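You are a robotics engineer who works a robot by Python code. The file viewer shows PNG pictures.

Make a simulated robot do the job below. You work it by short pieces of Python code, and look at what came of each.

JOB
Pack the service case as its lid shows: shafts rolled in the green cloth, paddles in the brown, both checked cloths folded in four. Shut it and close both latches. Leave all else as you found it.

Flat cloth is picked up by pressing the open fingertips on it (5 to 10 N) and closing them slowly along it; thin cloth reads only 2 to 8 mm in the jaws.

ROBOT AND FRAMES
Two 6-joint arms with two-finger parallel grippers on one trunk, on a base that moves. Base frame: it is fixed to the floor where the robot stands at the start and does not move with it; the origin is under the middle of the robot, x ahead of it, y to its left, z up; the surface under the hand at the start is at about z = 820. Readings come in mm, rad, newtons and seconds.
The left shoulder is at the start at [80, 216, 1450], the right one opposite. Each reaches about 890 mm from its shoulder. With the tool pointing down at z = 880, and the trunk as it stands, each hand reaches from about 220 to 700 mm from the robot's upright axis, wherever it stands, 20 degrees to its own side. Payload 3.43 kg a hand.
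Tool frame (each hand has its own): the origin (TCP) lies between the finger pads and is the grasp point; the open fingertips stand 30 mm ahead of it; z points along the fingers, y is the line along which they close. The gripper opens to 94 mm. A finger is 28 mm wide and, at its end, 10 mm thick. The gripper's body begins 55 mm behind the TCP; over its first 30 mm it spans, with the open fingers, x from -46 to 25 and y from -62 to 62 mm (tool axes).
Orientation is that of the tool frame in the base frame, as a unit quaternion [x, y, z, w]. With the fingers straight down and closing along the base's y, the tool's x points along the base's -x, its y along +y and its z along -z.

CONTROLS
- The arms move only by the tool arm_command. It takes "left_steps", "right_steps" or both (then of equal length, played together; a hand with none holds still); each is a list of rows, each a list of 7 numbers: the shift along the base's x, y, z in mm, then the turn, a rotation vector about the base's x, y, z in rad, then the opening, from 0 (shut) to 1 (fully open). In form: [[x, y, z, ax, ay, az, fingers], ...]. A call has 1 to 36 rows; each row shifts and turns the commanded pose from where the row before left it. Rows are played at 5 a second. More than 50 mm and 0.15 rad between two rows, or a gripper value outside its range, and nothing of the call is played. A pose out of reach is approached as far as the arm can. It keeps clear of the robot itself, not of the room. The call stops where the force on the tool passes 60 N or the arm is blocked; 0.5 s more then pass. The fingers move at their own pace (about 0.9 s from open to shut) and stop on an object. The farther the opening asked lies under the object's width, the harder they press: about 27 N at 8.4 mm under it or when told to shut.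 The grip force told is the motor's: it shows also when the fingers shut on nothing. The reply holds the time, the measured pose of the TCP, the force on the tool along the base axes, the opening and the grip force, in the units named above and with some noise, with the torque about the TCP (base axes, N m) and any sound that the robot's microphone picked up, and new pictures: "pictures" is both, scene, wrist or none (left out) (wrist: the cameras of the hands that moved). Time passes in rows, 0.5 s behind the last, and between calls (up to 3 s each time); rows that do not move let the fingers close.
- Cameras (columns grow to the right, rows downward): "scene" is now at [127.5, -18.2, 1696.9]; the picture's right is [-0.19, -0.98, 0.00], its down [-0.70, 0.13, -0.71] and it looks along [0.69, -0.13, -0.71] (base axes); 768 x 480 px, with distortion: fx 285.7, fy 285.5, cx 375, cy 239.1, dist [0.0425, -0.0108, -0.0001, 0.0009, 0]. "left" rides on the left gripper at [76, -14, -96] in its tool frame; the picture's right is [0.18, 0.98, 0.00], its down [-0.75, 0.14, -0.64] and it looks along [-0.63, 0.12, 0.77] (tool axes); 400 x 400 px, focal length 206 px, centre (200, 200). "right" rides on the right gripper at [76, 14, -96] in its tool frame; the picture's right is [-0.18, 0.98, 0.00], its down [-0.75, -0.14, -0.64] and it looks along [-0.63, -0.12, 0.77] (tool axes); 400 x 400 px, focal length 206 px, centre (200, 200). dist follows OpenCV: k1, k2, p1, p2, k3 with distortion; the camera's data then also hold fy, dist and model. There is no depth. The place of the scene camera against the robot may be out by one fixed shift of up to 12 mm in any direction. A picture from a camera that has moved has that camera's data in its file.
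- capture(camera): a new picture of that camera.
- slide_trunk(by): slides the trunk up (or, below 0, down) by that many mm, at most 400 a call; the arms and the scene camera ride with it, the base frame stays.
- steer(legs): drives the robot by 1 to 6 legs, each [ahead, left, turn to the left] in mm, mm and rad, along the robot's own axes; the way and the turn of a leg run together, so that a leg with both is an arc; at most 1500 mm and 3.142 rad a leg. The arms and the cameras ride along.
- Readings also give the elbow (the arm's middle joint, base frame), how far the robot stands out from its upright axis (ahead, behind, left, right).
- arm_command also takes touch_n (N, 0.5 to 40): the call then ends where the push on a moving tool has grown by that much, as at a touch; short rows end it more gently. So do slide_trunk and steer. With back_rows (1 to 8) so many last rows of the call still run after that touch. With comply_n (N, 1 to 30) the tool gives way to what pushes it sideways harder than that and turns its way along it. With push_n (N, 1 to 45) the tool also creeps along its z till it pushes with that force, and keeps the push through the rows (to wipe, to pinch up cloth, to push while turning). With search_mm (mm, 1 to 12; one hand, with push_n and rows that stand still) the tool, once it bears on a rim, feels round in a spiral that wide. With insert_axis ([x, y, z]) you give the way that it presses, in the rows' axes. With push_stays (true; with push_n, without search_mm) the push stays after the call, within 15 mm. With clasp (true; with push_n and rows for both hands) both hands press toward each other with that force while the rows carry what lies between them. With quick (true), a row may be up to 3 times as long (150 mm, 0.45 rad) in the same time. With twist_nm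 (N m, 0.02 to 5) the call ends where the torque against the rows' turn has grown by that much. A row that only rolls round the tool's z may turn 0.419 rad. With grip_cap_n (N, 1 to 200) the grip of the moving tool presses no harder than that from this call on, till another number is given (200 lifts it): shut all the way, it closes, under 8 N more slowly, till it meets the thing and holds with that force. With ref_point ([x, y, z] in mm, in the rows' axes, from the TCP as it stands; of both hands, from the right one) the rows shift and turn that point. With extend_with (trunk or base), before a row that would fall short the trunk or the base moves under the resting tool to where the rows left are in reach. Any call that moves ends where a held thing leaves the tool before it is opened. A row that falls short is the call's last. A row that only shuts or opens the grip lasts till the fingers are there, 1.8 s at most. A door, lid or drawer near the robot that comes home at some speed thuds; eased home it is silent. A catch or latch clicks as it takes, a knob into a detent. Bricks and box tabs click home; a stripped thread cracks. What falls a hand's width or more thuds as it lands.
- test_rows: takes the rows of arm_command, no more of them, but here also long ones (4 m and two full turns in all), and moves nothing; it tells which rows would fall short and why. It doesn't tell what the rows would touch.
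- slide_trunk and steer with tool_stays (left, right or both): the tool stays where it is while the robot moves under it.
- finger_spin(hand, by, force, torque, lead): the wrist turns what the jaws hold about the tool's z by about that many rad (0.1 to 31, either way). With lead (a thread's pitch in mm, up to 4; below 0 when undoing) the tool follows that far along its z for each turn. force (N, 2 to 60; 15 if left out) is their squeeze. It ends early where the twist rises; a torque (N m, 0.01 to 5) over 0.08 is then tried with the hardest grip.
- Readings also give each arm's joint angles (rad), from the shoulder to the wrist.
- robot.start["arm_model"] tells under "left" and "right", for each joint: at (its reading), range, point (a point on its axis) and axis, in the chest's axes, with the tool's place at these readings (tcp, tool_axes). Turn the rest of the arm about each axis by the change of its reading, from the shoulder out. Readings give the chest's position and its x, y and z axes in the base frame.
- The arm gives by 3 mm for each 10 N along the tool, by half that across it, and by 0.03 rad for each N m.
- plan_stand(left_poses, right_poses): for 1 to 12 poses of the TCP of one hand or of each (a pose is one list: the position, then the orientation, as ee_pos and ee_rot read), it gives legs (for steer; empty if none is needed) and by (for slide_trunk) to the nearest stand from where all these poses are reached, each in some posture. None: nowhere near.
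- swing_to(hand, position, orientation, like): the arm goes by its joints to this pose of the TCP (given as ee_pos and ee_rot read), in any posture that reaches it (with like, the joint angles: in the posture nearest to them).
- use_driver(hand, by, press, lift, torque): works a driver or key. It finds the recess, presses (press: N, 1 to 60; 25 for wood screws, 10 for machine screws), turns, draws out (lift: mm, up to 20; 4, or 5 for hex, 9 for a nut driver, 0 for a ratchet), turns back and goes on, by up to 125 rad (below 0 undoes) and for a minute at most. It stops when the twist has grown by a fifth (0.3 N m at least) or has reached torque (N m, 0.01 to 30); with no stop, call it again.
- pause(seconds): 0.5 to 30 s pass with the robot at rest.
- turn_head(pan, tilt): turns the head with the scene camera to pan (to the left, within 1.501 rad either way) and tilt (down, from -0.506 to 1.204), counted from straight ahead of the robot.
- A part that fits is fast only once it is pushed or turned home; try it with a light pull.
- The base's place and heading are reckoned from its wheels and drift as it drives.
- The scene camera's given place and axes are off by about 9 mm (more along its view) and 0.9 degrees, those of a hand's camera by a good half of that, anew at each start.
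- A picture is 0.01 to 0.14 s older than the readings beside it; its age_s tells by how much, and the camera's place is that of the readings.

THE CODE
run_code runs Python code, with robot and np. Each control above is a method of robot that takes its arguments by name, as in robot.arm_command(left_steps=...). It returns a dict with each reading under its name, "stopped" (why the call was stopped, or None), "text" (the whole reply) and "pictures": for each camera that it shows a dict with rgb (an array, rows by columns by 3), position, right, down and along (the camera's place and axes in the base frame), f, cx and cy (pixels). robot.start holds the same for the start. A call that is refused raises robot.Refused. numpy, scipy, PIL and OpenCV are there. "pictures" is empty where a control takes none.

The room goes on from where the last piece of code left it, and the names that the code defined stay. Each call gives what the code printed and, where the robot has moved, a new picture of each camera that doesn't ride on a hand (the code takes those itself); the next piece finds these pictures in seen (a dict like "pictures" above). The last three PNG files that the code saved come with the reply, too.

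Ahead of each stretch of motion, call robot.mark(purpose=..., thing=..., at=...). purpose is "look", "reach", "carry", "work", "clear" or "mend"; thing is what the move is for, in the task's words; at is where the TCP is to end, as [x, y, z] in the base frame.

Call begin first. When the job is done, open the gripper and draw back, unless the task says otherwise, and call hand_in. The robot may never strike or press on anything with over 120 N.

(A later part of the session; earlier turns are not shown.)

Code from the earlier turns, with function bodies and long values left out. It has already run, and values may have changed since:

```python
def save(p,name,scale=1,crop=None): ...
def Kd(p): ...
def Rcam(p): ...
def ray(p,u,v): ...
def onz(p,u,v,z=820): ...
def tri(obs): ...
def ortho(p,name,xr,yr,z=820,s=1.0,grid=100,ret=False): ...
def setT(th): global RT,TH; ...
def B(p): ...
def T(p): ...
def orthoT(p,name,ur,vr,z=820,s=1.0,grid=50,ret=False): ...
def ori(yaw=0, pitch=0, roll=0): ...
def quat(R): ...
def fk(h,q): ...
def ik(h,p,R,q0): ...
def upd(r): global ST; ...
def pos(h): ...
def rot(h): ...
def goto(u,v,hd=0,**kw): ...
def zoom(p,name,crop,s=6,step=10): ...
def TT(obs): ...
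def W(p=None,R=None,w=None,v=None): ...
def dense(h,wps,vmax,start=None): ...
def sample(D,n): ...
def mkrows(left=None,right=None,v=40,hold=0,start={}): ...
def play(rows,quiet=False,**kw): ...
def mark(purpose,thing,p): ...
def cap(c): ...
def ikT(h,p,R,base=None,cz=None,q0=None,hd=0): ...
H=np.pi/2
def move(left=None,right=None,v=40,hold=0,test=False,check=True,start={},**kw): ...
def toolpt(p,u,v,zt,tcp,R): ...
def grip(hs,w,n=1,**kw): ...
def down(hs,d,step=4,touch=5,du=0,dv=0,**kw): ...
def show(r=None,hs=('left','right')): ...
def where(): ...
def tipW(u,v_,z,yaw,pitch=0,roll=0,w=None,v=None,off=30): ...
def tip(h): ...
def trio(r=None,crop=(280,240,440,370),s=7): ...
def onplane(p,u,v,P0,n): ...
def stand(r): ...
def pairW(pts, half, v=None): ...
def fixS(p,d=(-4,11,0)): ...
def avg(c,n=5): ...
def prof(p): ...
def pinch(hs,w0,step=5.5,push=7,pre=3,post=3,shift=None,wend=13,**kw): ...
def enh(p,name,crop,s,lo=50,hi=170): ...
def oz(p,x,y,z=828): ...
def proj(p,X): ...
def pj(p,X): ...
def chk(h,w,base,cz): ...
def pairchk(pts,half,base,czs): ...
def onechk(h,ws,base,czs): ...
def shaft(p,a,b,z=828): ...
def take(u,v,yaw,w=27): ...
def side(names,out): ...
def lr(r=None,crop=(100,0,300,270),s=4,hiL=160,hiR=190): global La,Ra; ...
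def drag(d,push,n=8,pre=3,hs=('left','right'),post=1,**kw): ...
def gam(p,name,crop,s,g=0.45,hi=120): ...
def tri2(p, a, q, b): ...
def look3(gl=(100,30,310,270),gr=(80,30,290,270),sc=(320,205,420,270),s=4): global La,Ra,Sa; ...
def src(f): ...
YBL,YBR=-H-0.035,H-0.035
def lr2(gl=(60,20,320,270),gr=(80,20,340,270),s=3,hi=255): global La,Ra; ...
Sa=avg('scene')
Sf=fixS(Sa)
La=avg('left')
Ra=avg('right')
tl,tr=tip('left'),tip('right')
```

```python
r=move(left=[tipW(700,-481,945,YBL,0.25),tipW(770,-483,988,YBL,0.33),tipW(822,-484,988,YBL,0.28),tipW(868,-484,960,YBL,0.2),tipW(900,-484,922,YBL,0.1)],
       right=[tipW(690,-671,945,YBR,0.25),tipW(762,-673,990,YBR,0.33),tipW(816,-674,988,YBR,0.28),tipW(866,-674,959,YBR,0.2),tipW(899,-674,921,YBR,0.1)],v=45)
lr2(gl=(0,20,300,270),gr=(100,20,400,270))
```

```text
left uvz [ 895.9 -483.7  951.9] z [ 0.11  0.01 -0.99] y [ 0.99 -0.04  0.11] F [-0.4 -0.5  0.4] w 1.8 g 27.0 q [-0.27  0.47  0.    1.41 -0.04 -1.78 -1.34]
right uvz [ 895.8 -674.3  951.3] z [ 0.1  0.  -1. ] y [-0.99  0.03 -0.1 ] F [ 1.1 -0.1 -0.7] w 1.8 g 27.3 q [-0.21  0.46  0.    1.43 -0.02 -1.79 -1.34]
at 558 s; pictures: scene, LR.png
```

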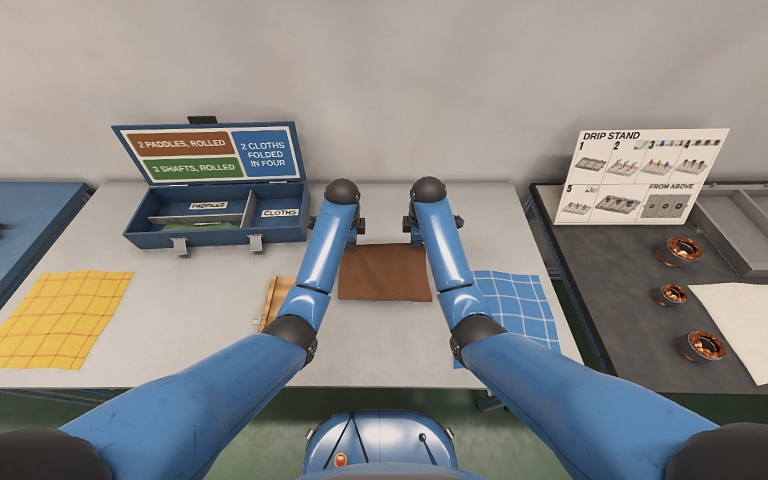

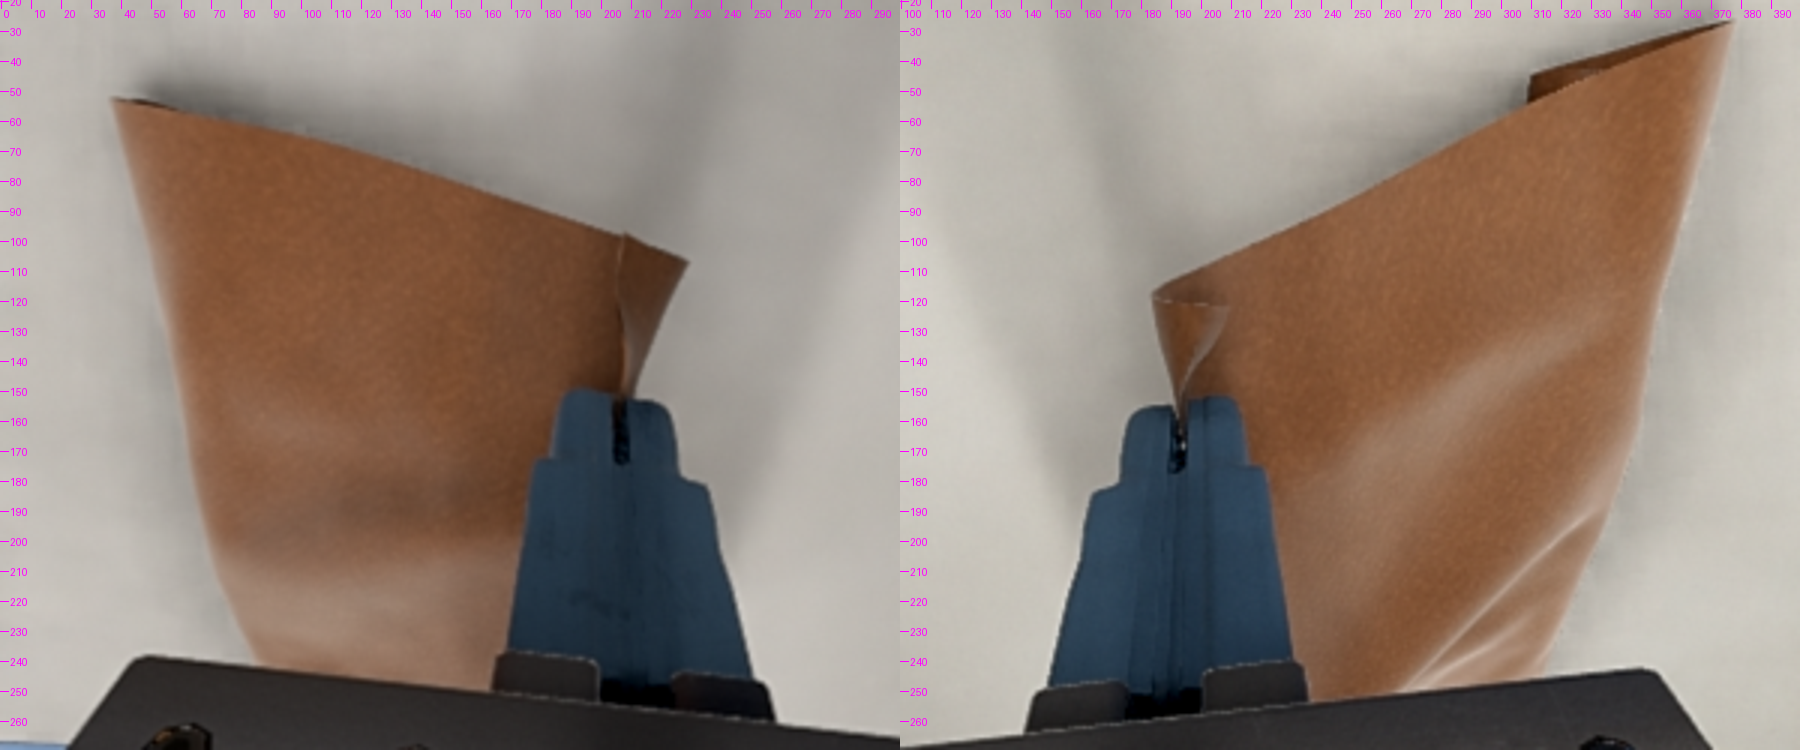

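```python
print('L',[np.round(oz(La,*q),1).tolist() for q in [(37,52,830),(55,120,833),(63,170,835),(72,212,835)]])
print('R',[np.round(oz(Ra,*q),1).tolist() for q in [(377,27,830),(353,115,833),(346,165,833),(333,195,833),(310,45,828)]])
r=move(left=[tipW(916,-484,880,YBL,0.03),tipW(919,-484,836,YBL,0.0)],
       right=[tipW(915,-674,880,YBR,0.03),tipW(918,-674,836,YBR,0.0)],v=35)
r=move(left=[tipW(925,-484,833,YBL,0,w=14),tipW(932,-484,833,YBL,0,w=22)],
       right=[tipW(924,-674,833,YBR,0,w=14),tipW(931,-674,833,YBR,0,w=22)],v=6)
mark('reach','brown cloth',(783,-510,855))
r=move(left=[tipW(930,-485,866,YBL,0,w=30),tipW(860,-498,885,YBL,0.03,w=52),tipW(786,-511,876,YBL,0,w=62)],
       right=[tipW(929,-673,866,YBR,0,w=30),tipW(858,-663,885,YBR,0.03,w=52),tipW(781,-653,876,YBR,0,w=62)],v=70)
lr2(gl=(100,0,400,270),gr=(0,0,300,270))
Sa=avg('scene');enh(Sa,'S.png',(320,235,450,320),8,0,220)
```

```text
L [[768.9, -440.2, 830.0], [768.8, -493.7, 833.0], [762.7, -549.0, 835.0], [757.3, -613.9, 835.0]]
R [[761.0, -721.5, 830.0], [763.6, -656.9, 833.0], [757.7, -600.5, 833.0], [763.1, -557.4, 833.0], [806.9, -719.9, 828.0]]
left uvz [ 919.8 -484.1  864.9] z [-0.01 -0.   -1.  ] y [ 1.   -0.03 -0.01] F [ 0.6 -1.9  0.2] w 1.8 g 26.8 q [-0.25  0.62  0.    0.88  0.   -1.51 -1.35]
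right uvz [ 918.4 -673.9  864.8] z [ 0.   -0.01 -1.  ] y [-1.    0.04 -0.  ] F [ 1.5 -0.9 -0.7] w 1.8 g 26.9 q [-0.2   0.59  0.    0.94 -0.   -1.53 -1.34]
left uvz [ 932.2 -484.2  863. ] z [ 0. -0. -1.] y [ 1.   -0.04  0.  ] F [-0.3 -0.1 -1.2] w 22.8 g 0.2 q [-0.24  0.67  0.    0.79 -0.   -1.46 -1.36]
right uvz [ 930.9 -673.8  863.1] z [-0.  0. -1.] y [-1.    0.04  0.  ] F [ 0.2  0.7 -0.6] w 22.0 g 0.1 q [-0.19  0.64  0.    0.84  0.   -1.48 -1.35]
left uvz [ 785.3 -511.1  906.6] z [ 0. -0. -1.] y [ 1.   -0.03  0.  ] F [ 0.2 -1.  -1. ] w 63.0 g 0.1 q [-0.38  0.23  0.    1.63  0.   -1.86 -1.21]
right uvz [ 780.9 -653.1  906.3] z [ 0.  0. -1.] y [-1.    0.03 -0.  ] F [ 0.4 -1.9 -0.9] w 63.0 g 0.1 q [-0.3   0.19  0.    1.68  0.   -1.87 -1.24]
at 563 s; pictures: scene, LR.png, S.png
```

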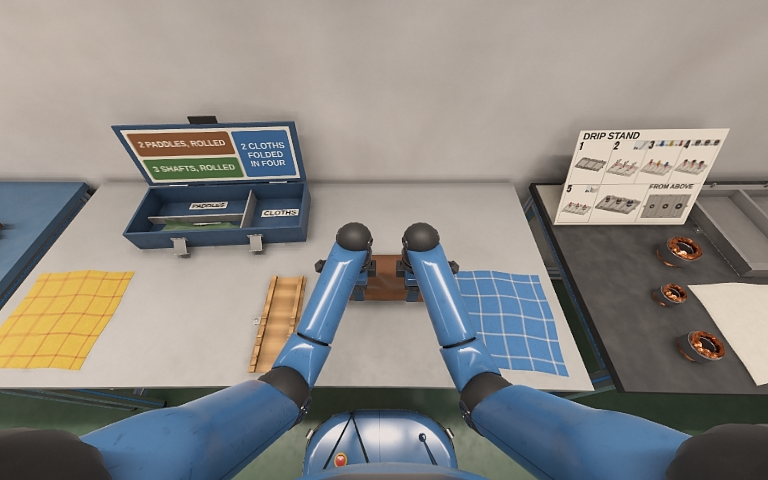

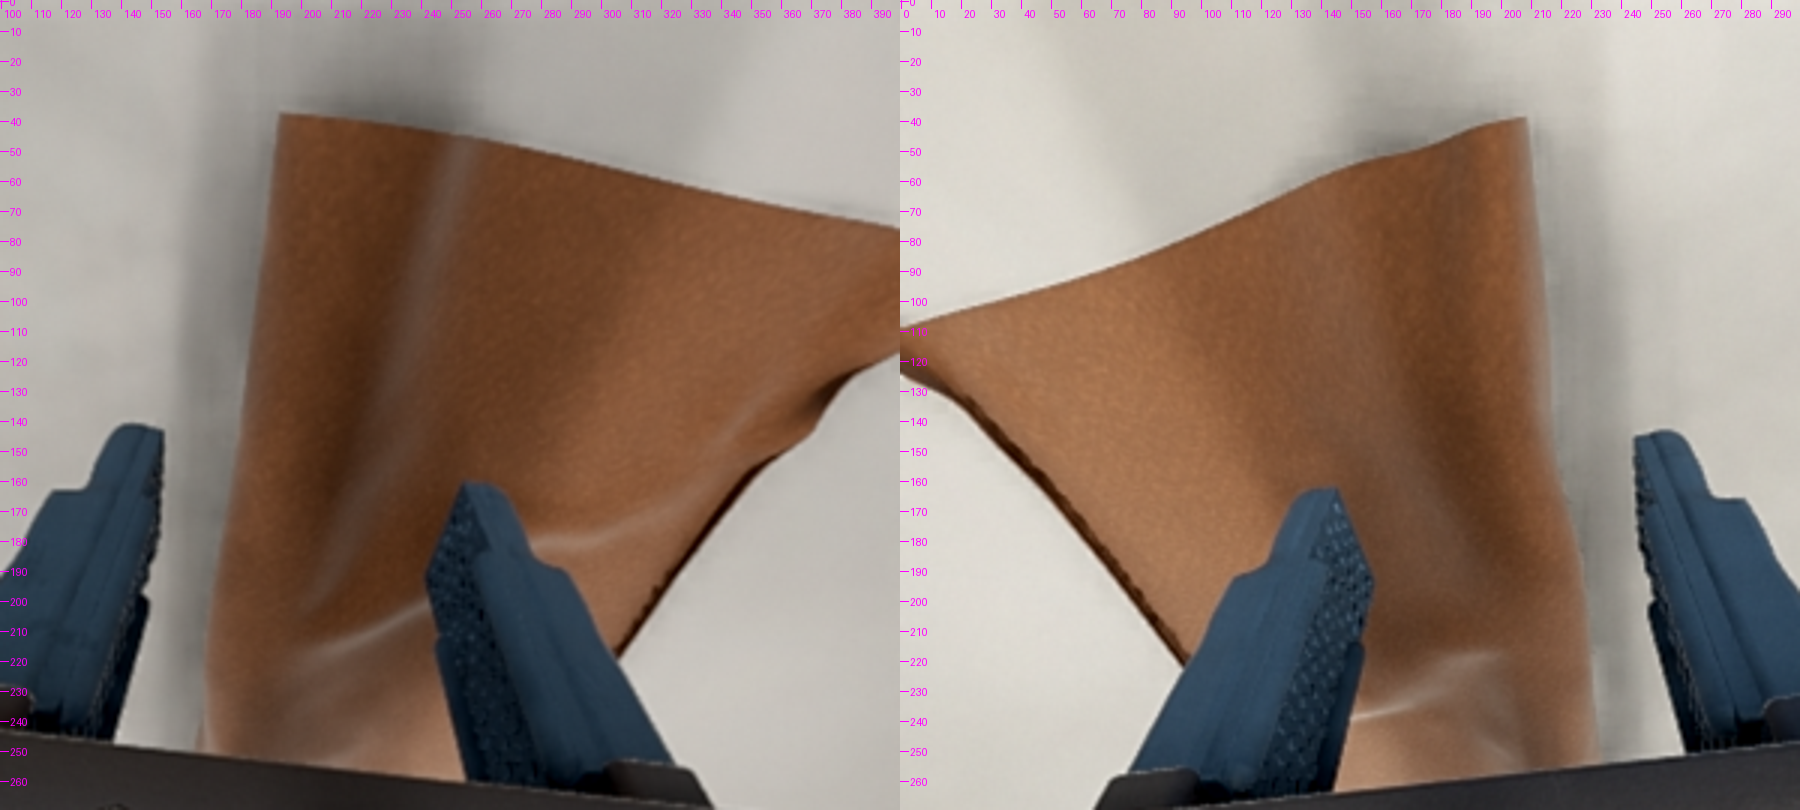

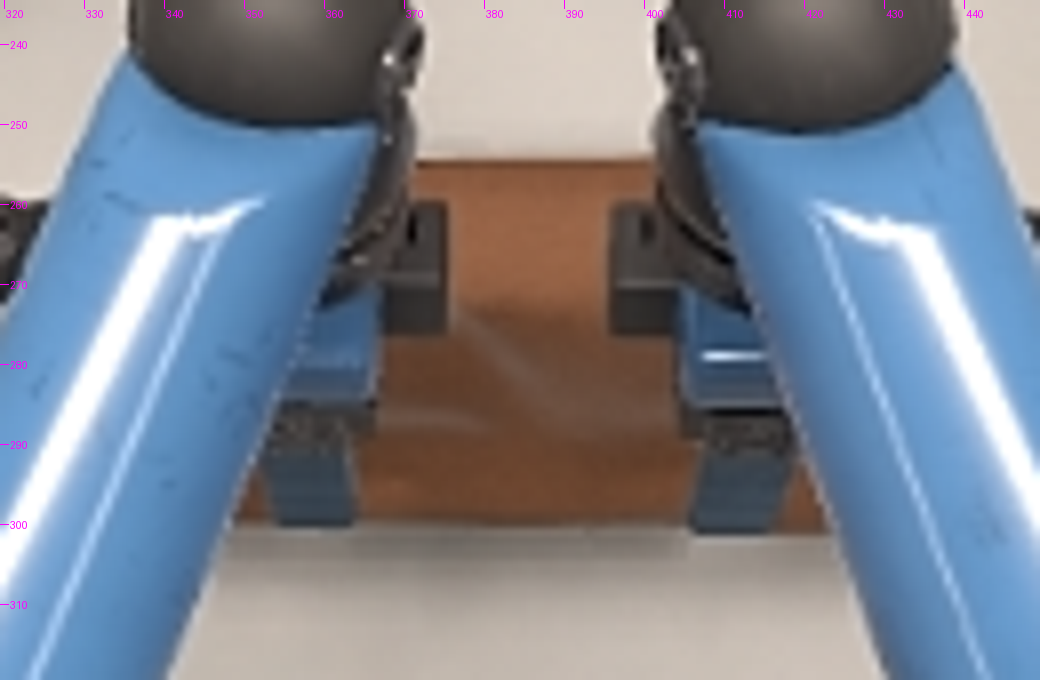

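```python
r=move(left=[tipW(785,-511,852,YBL,w=60),tipW(785,-511,838,YBL,w=46,v=6),tipW(784.5,-511,824.5,YBL,w=39,v=5)],
       right=[tipW(780.5,-653,850,YBR,w=60),tipW(780.5,-653,837,YBR,w=48,v=6),tipW(780,-653,824.5,YBR,w=42,v=5)],v=25,touch_n=7)
lr2(gl=(100,0,400,270),gr=(0,0,300,270))
```

```text
left uvz [ 785.5 -511.4  854.7] z [-0.01  0.   -1.  ] y [ 1.   -0.03 -0.01] F [0.9 0.6 2.2] w 39.9 g 0.2 q [-0.38  0.22  0.    1.48  0.   -1.7  -1.21]
right uvz [ 780.2 -653.1  854.8] z [-0.  0. -1.] y [-1.    0.04  0.  ] F [0.1 0.1 1.7] w 43.0 g 0.5 q [-0.3   0.18  0.    1.54  0.   -1.72 -1.24]
at 567 s; pictures: scene, LR.png
```

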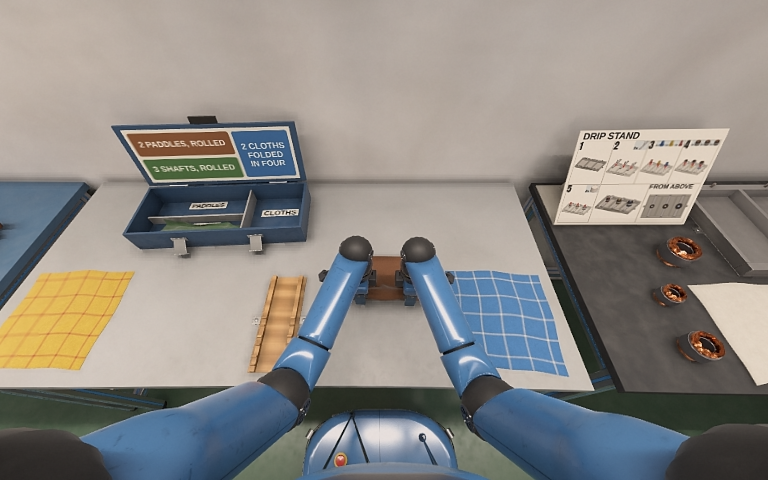

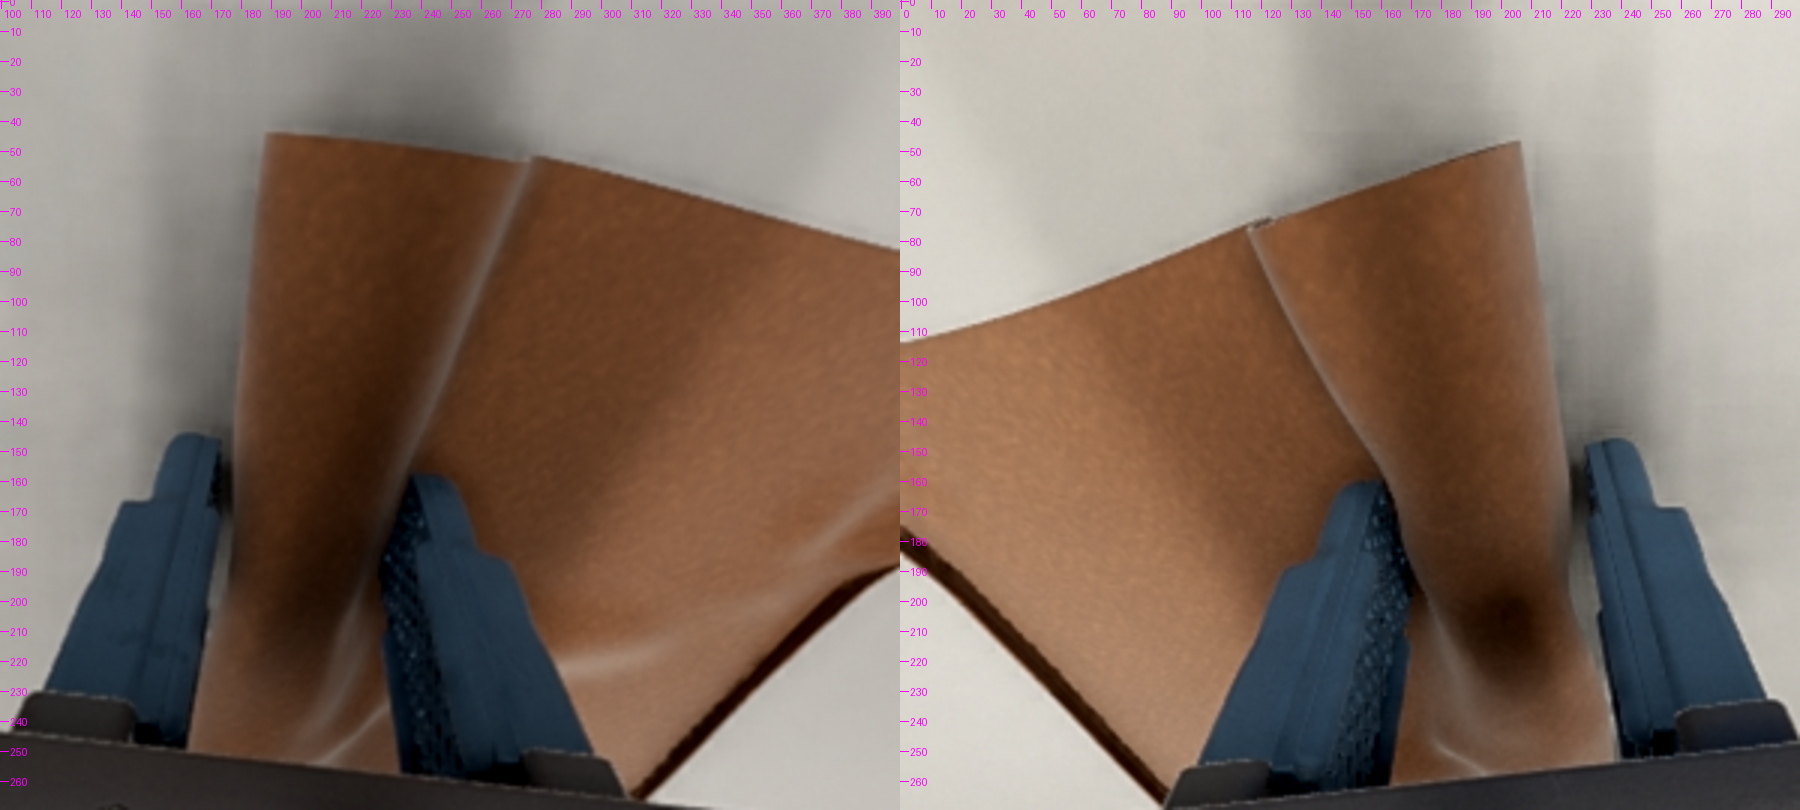

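```python
mark('work','brown cloth',(805,-511,855))
r=grip(('left','right'),0,1)
r=move(left=[tipW(778,-511,848,YBL)],right=[tipW(773,-653,848,YBR)],v=15)
lr2(gl=(100,0,400,270),gr=(0,0,300,270))
```

```text
left uvz [ 784.6 -511.3  854.9] z [-0.  0. -1.] y [ 1.   -0.03 -0.  ] F [2.8 1.9 3. ] w 21.7 g 26.7 q [-0.38  0.22  0.    1.48  0.   -1.7  -1.21]
right uvz [ 780.5 -652.7  855.5] z [-0.   -0.01 -1.  ] y [-1.    0.04  0.  ] F [0.8 2.5 1.7] w 27.3 g 26.8 q [-0.31  0.18  0.    1.54 -0.   -1.72 -1.23]
left uvz [ 777.4 -511.3  877.5] z [-0. -0. -1.] y [ 1.   -0.04 -0.  ] F [-0.3 -1.2  0.3] w 21.7 g 26.8 q [-0.39  0.2   0.    1.57  0.   -1.78 -1.21]
right uvz [ 772.8 -653.   877. ] z [ 0.    0.01 -1.  ] y [-1.    0.04 -0.  ] F [ 1.2  3.4 -0.7] w 27.3 g 26.6 q [-0.31  0.16  0.    1.64  0.01 -1.79 -1.24]
at 570 s; pictures: scene, LR.png
```

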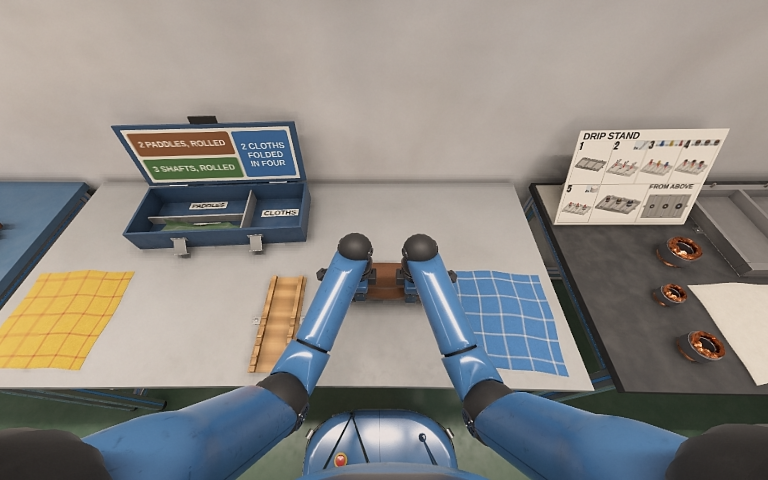

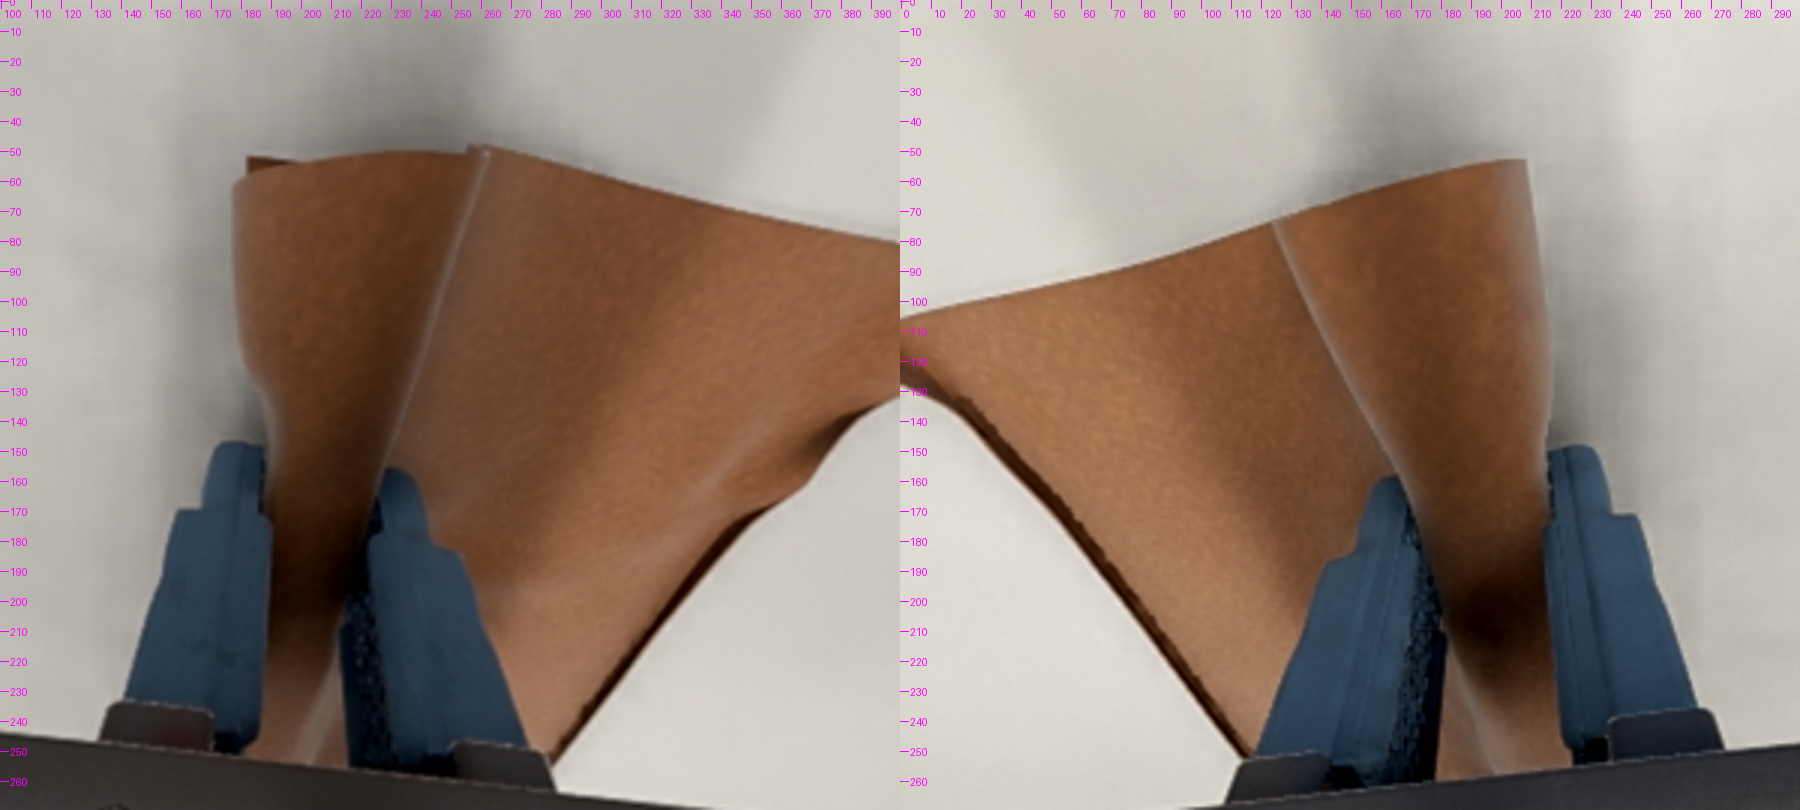

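```python
def pairT(pts,dl=(2.3,71),dr=(-2.3,-71),yaw=-0.035):
    # pts: (u,v,ztip,pitch[,speed]) of the middle
    L=[tipW(p[0]+dl[0],p[1]+dl[1],p[2],-H+yaw,p[3],v=(p[4] if len(p)>4 else None)) for p in pts]
    R=[tipW(p[0]+dr[0],p[1]+dr[1],p[2],H+yaw,p[3],v=(p[4] if len(p)>4 else None)) for p in pts]
    return dict(left=L,right=R)
r=move(**pairT([(765,-582,900,0.08),(752,-582,945,0.2),(752,-582,958,0.24)]),v=35)
lr2(gl=(100,0,400,270),gr=(0,0,300,270))
Sa=avg('scene');enh(Sa,'S.png',(320,255,450,340),8,0,220)
```

```text
left uvz [ 748.3 -511.3  987.1] z [ 0.24 -0.   -0.97] y [ 0.97 -0.04  0.24] F [-1.5 -1.5 -0.6] w 21.7 g 26.9 q [-0.48  0.09  0.    2.06 -0.12 -1.93 -1.18]
right uvz [ 742.5 -652.9  986.9] z [ 0.24 -0.01 -0.97] y [-0.97  0.04 -0.24] F [ 0.   2.5 -0.7] w 27.3 g 26.9 q [-0.39  0.04  0.    2.12 -0.1  -1.94 -1.2 ]
at 577 s; pictures: scene, LR.png, S.png
```

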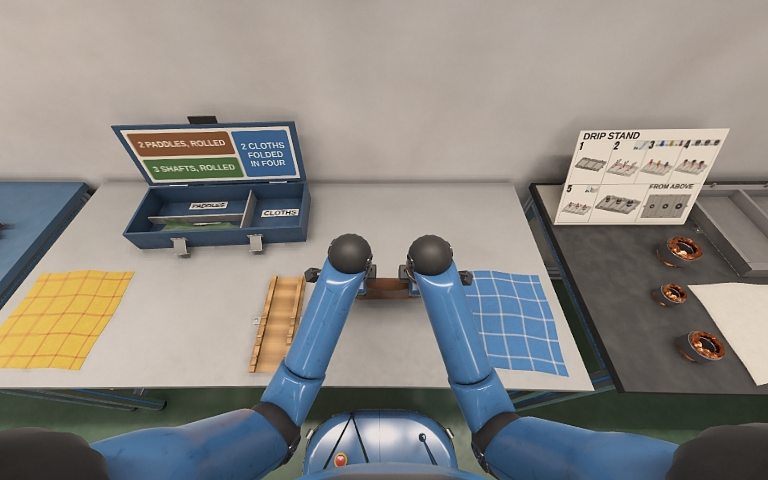

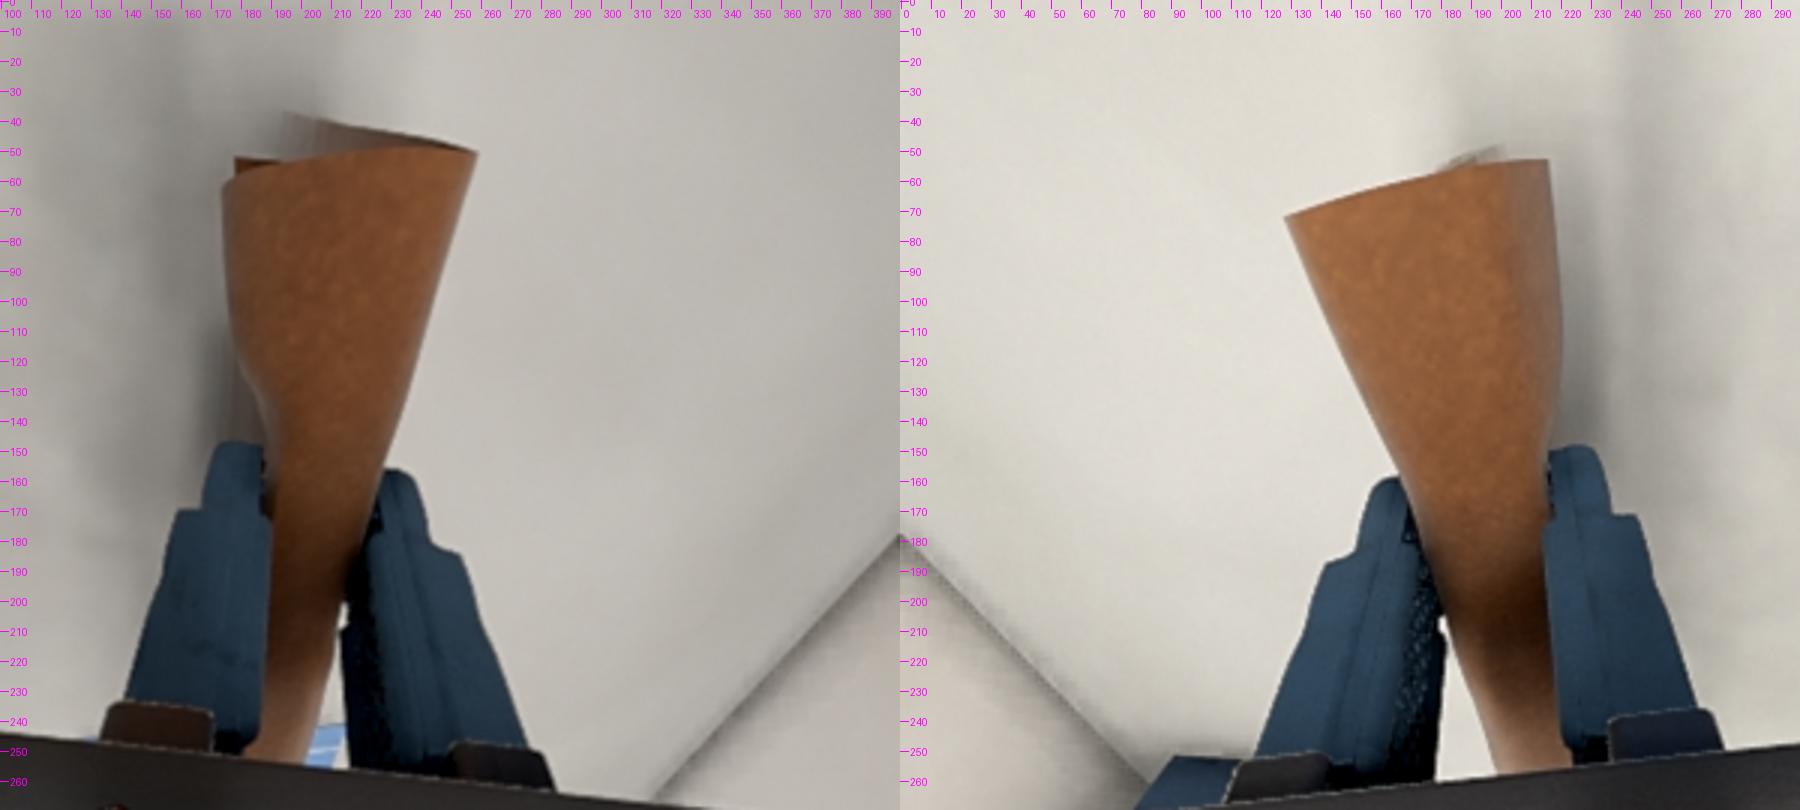

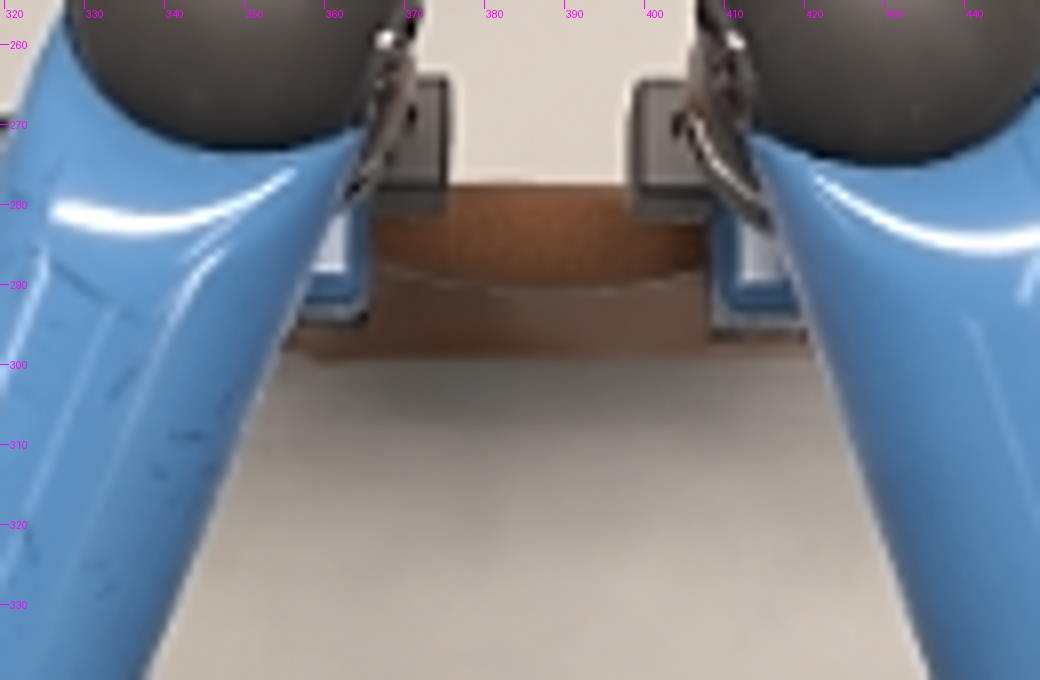

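```python
r=move(**pairT([(768,-582,944,0.2),(825,-584,888,0.1),(872,-586,840,0.0),(880,-586,826,0,8)]),v=30)
lr2(gl=(0,0,300,270),gr=(100,0,400,270))
Sa=avg('scene');enh(Sa,'S.png',(320,235,450,320),8,0,220)
```

```text
left uvz [ 881.6 -514.4  857.8] z [ 0. -0. -1.] y [ 1.   -0.03  0.  ] F [0.  1.1 5.3] w 21.7 g 27.2 q [-0.32  0.51  0.    1.05  0.   -1.56 -1.27]
right uvz [ 877.3 -656.9  857.2] z [-0.  0. -1.] y [-1.    0.03  0.  ] F [0.6 2.9 2.8] w 27.3 g 27.1 q [-0.24  0.46  0.    1.13  0.   -1.59 -1.31]
at 585 s; pictures: scene, LR.png, S.png
```

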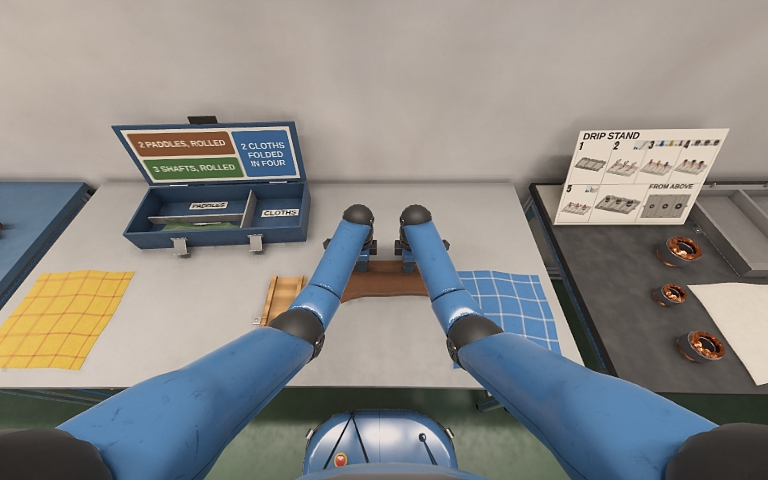

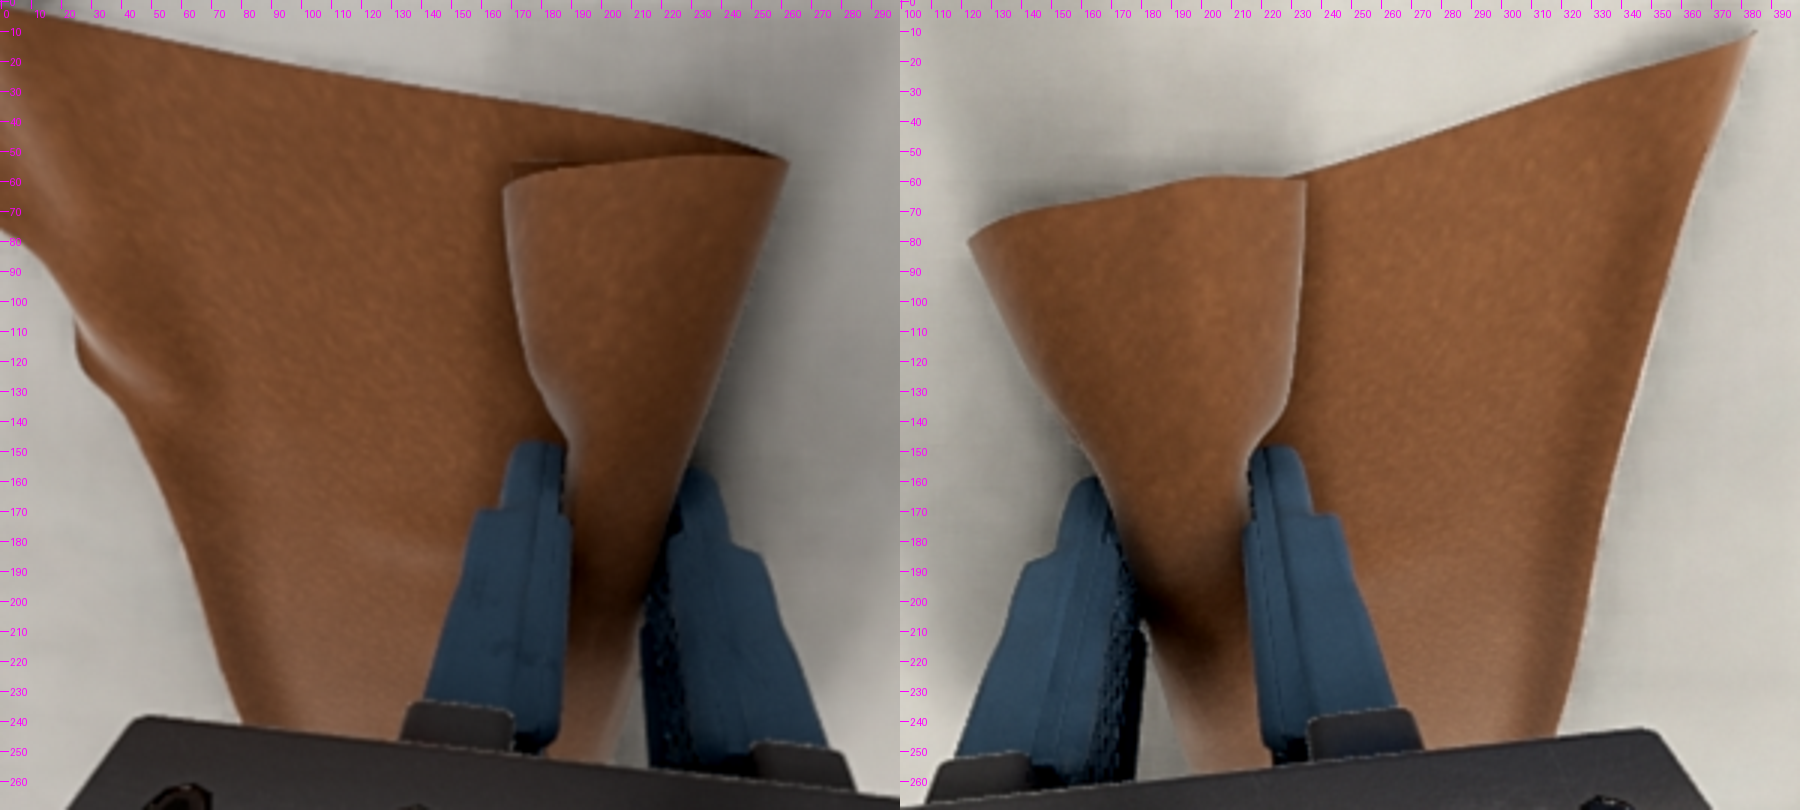

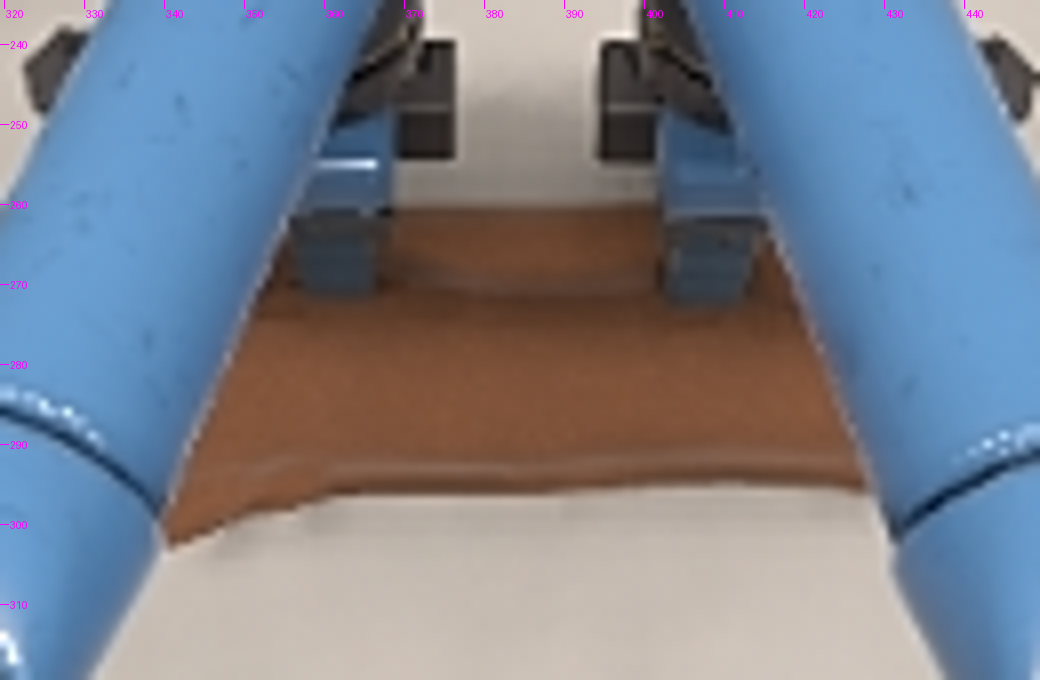

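```python
r=move(left=[tipW(882,-514.5,830,YBL,w=32),tipW(882,-514.5,832,YBL,w=40)],right=[tipW(877.5,-657,829.5,YBR,w=37),tipW(877.5,-657,832,YBR,w=45)],v=2)
mark('reach','brown cloth',(795,-505,853))
r=move(left=[tipW(881,-514,868,YBL,w=40),tipW(830,-509,868,YBL,w=32),tipW(797,-507,850,YBL,w=30)],
       right=[tipW(876.5,-657,868,YBR,w=45),tipW(828,-666,868,YBR,w=33),tipW(797,-670,850,YBR,w=30)],v=45)
La=avg('left');Ra=avg('right')
orthoT(La,'L.png',(740,930),(-610,-410),z=824,s=4,grid=20)
orthoT(Ra,'R.png',(740,930),(-760,-560),z=824,s=4,grid=20)
side(['L.png','R.png'],'LR.png')
Sa=avg('scene');enh(Sa,'S.png',(320,235,450,320),8,0,220)
```

```text
left uvz [ 882.5 -514.5  860.1] z [-0.01  0.   -1.  ] y [ 1.   -0.04 -0.01] F [-0.9  1.9  0.8] w 39.9 g 0.1 q [-0.32  0.52  0.    1.05  0.   -1.57 -1.28]
right uvz [ 877.9 -657.7  860.5] z [ 0. -0. -1.] y [-1.    0.04 -0.  ] F [-0.2  2.5  0.9] w 45.1 g 0.1 q [-0.24  0.46  0.    1.15 -0.   -1.61 -1.3 ]
left uvz [ 797.3 -506.6  880. ] z [-0. -0. -1.] y [ 1.   -0.04 -0.  ] F [-0.6  1.2  2.3] w 30.1 g 0.0 q [-0.36  0.25  0.    1.52  0.   -1.77 -1.23]
right uvz [ 797.6 -670.1  880. ] z [ 0. -0. -1.] y [-1.    0.04 -0.  ] F [ 0.1  2.6 -0.7] w 29.7 g 0.1 q [-0.26  0.21  0.    1.58  0.   -1.78 -1.29]
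at 590 s; pictures: scene, LR.png, S.png
```

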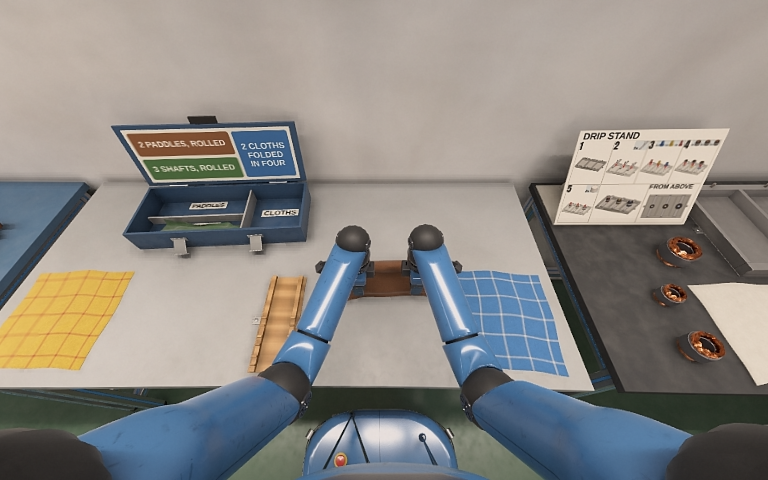

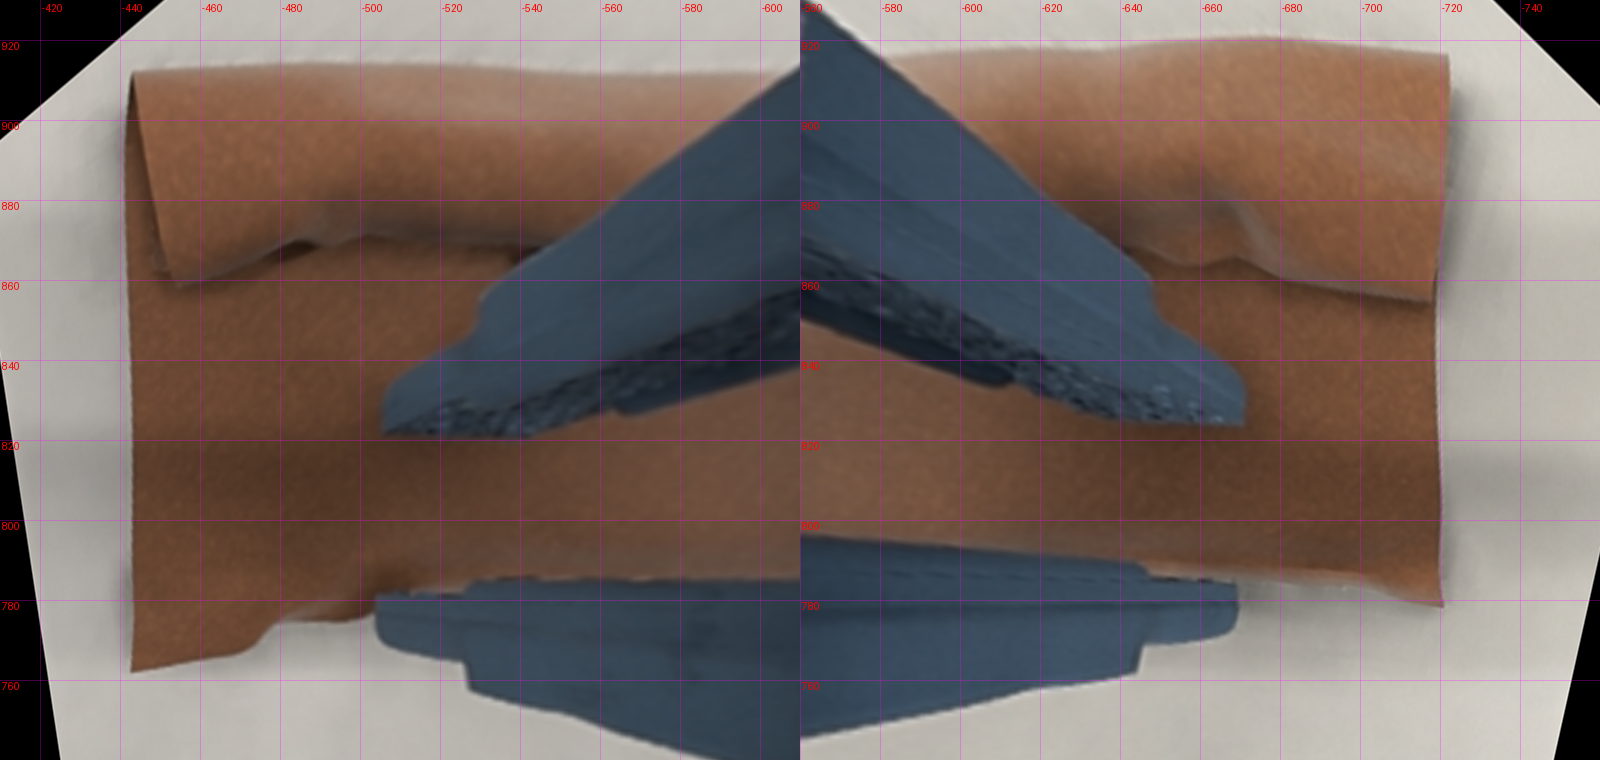

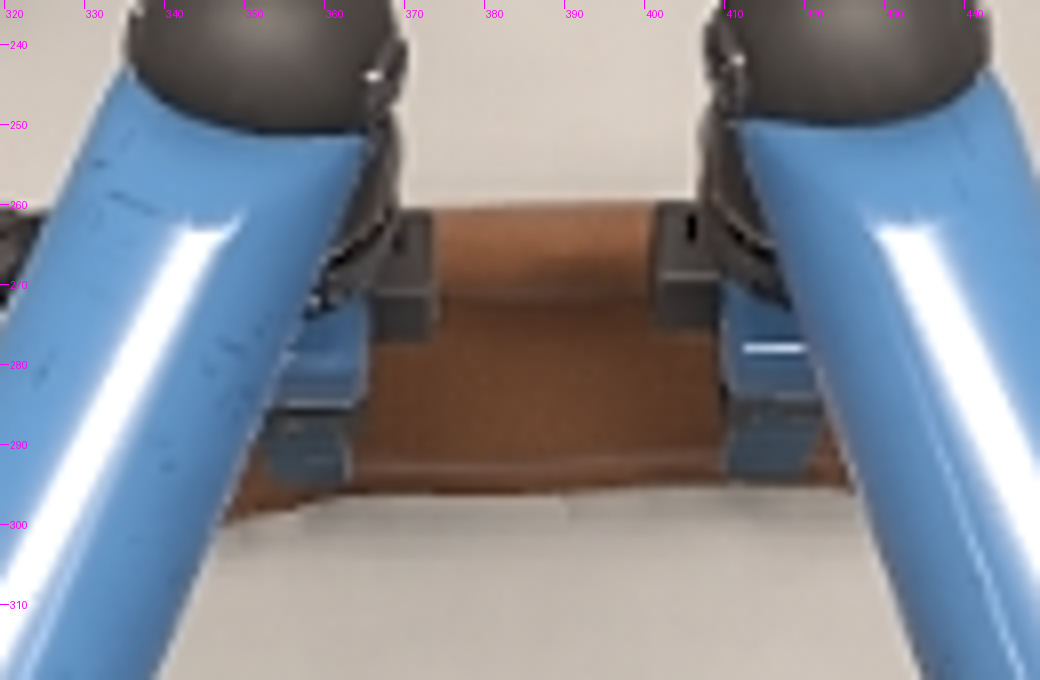

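```python
r=move(left=[tipW(785,-503,838,YBL,w=30),tipW(784,-503,826,YBL,w=30)],right=[tipW(792,-667,838,YBR,w=29.5),tipW(791,-667,826,YBR,w=29.5)],v=25)
mark('work','brown cloth',(912,-503,885))
r=pinch(('left','right'),29.5,push=6.5,shift=(20,0),wend=14,post=0)
r=grip(('left','right'),0,1)
tl,tr=tip('left'),tip('right');print(np.round(tl,1),np.round(tr,1))
r=move(left=[tipW(tl[0]+4,-503,840,YBL),tipW(tl[0]+22,-503,868,YBL)],right=[tipW(tr[0]+4,-667,840,YBR),tipW(tr[0]+20,-667,862,YBR)],v=30)
lr2(gl=(100,20,400,270),gr=(0,20,300,270))
```

```text
left uvz [ 783.2 -503.4  856.3] z [ 0.01 -0.   -1.  ] y [ 1.   -0.04  0.01] F [ 0.1 -1.5  2.3] w 30.1 g 0.1 q [-0.37  0.2   0.    1.51  0.   -1.71 -1.23]
right uvz [ 790.5 -666.5  855.9] z [ 0. -0. -1.] y [-1.    0.04 -0.  ] F [0.2 2.2 1.1] w 29.7 g 0.0 q [-0.27  0.19  0.    1.52  0.   -1.72 -1.28]
left uvz [ 793.4 -503.6  851.2] z [ 0.01 -0.   -1.  ] y [ 1.   -0.04  0.01] F [-2.8  0.9  4.1] w 12.9 g 0.1 q [-0.36  0.23  0.    1.45  0.   -1.68 -1.24]
right uvz [ 800.4 -666.7  851.1] z [ 0.  0. -1.] y [-1.    0.04 -0.  ] F [-0.9  1.7  4.3] w 13.6 g 0.0 q [-0.26  0.22  0.    1.47  0.   -1.69 -1.28]
left uvz [ 794.1 -503.5  851.2] z [ 0.01 -0.   -1.  ] y [ 1.   -0.04  0.01] F [0.5 0.  5.6] w 2.1 g 27.2 q [-0.36  0.23  0.    1.45  0.   -1.68 -1.24]
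right uvz [ 801.  -666.3  851.1] z [ 0.  0. -1.] y [-1.    0.04 -0.  ] F [-0.9  1.9  2.8] w 2.1 g 26.9 q [-0.26  0.22  0.    1.47  0.   -1.69 -1.28]
[ 794.3 -503.6  821.2] [ 801.  -666.3  821.1]
left uvz [ 817.1 -502.5  895. ] z [-0.01 -0.   -1.  ] y [ 1.   -0.04 -0.01] F [-1.5 -1.6  1. ] w 2.1 g 26.9 q [-0.34  0.3   0.    1.49  0.   -1.8  -1.26]
right uvz [ 821.3 -667.3  889.2] z [-0.  0. -1.] y [-1.    0.04  0.  ] F [0.7 3.9 0.7] w 2.1 g 27.0 q [-0.25  0.28  0.    1.51  0.   -1.79 -1.3 ]
at 596 s; pictures: scene, LR.png
```

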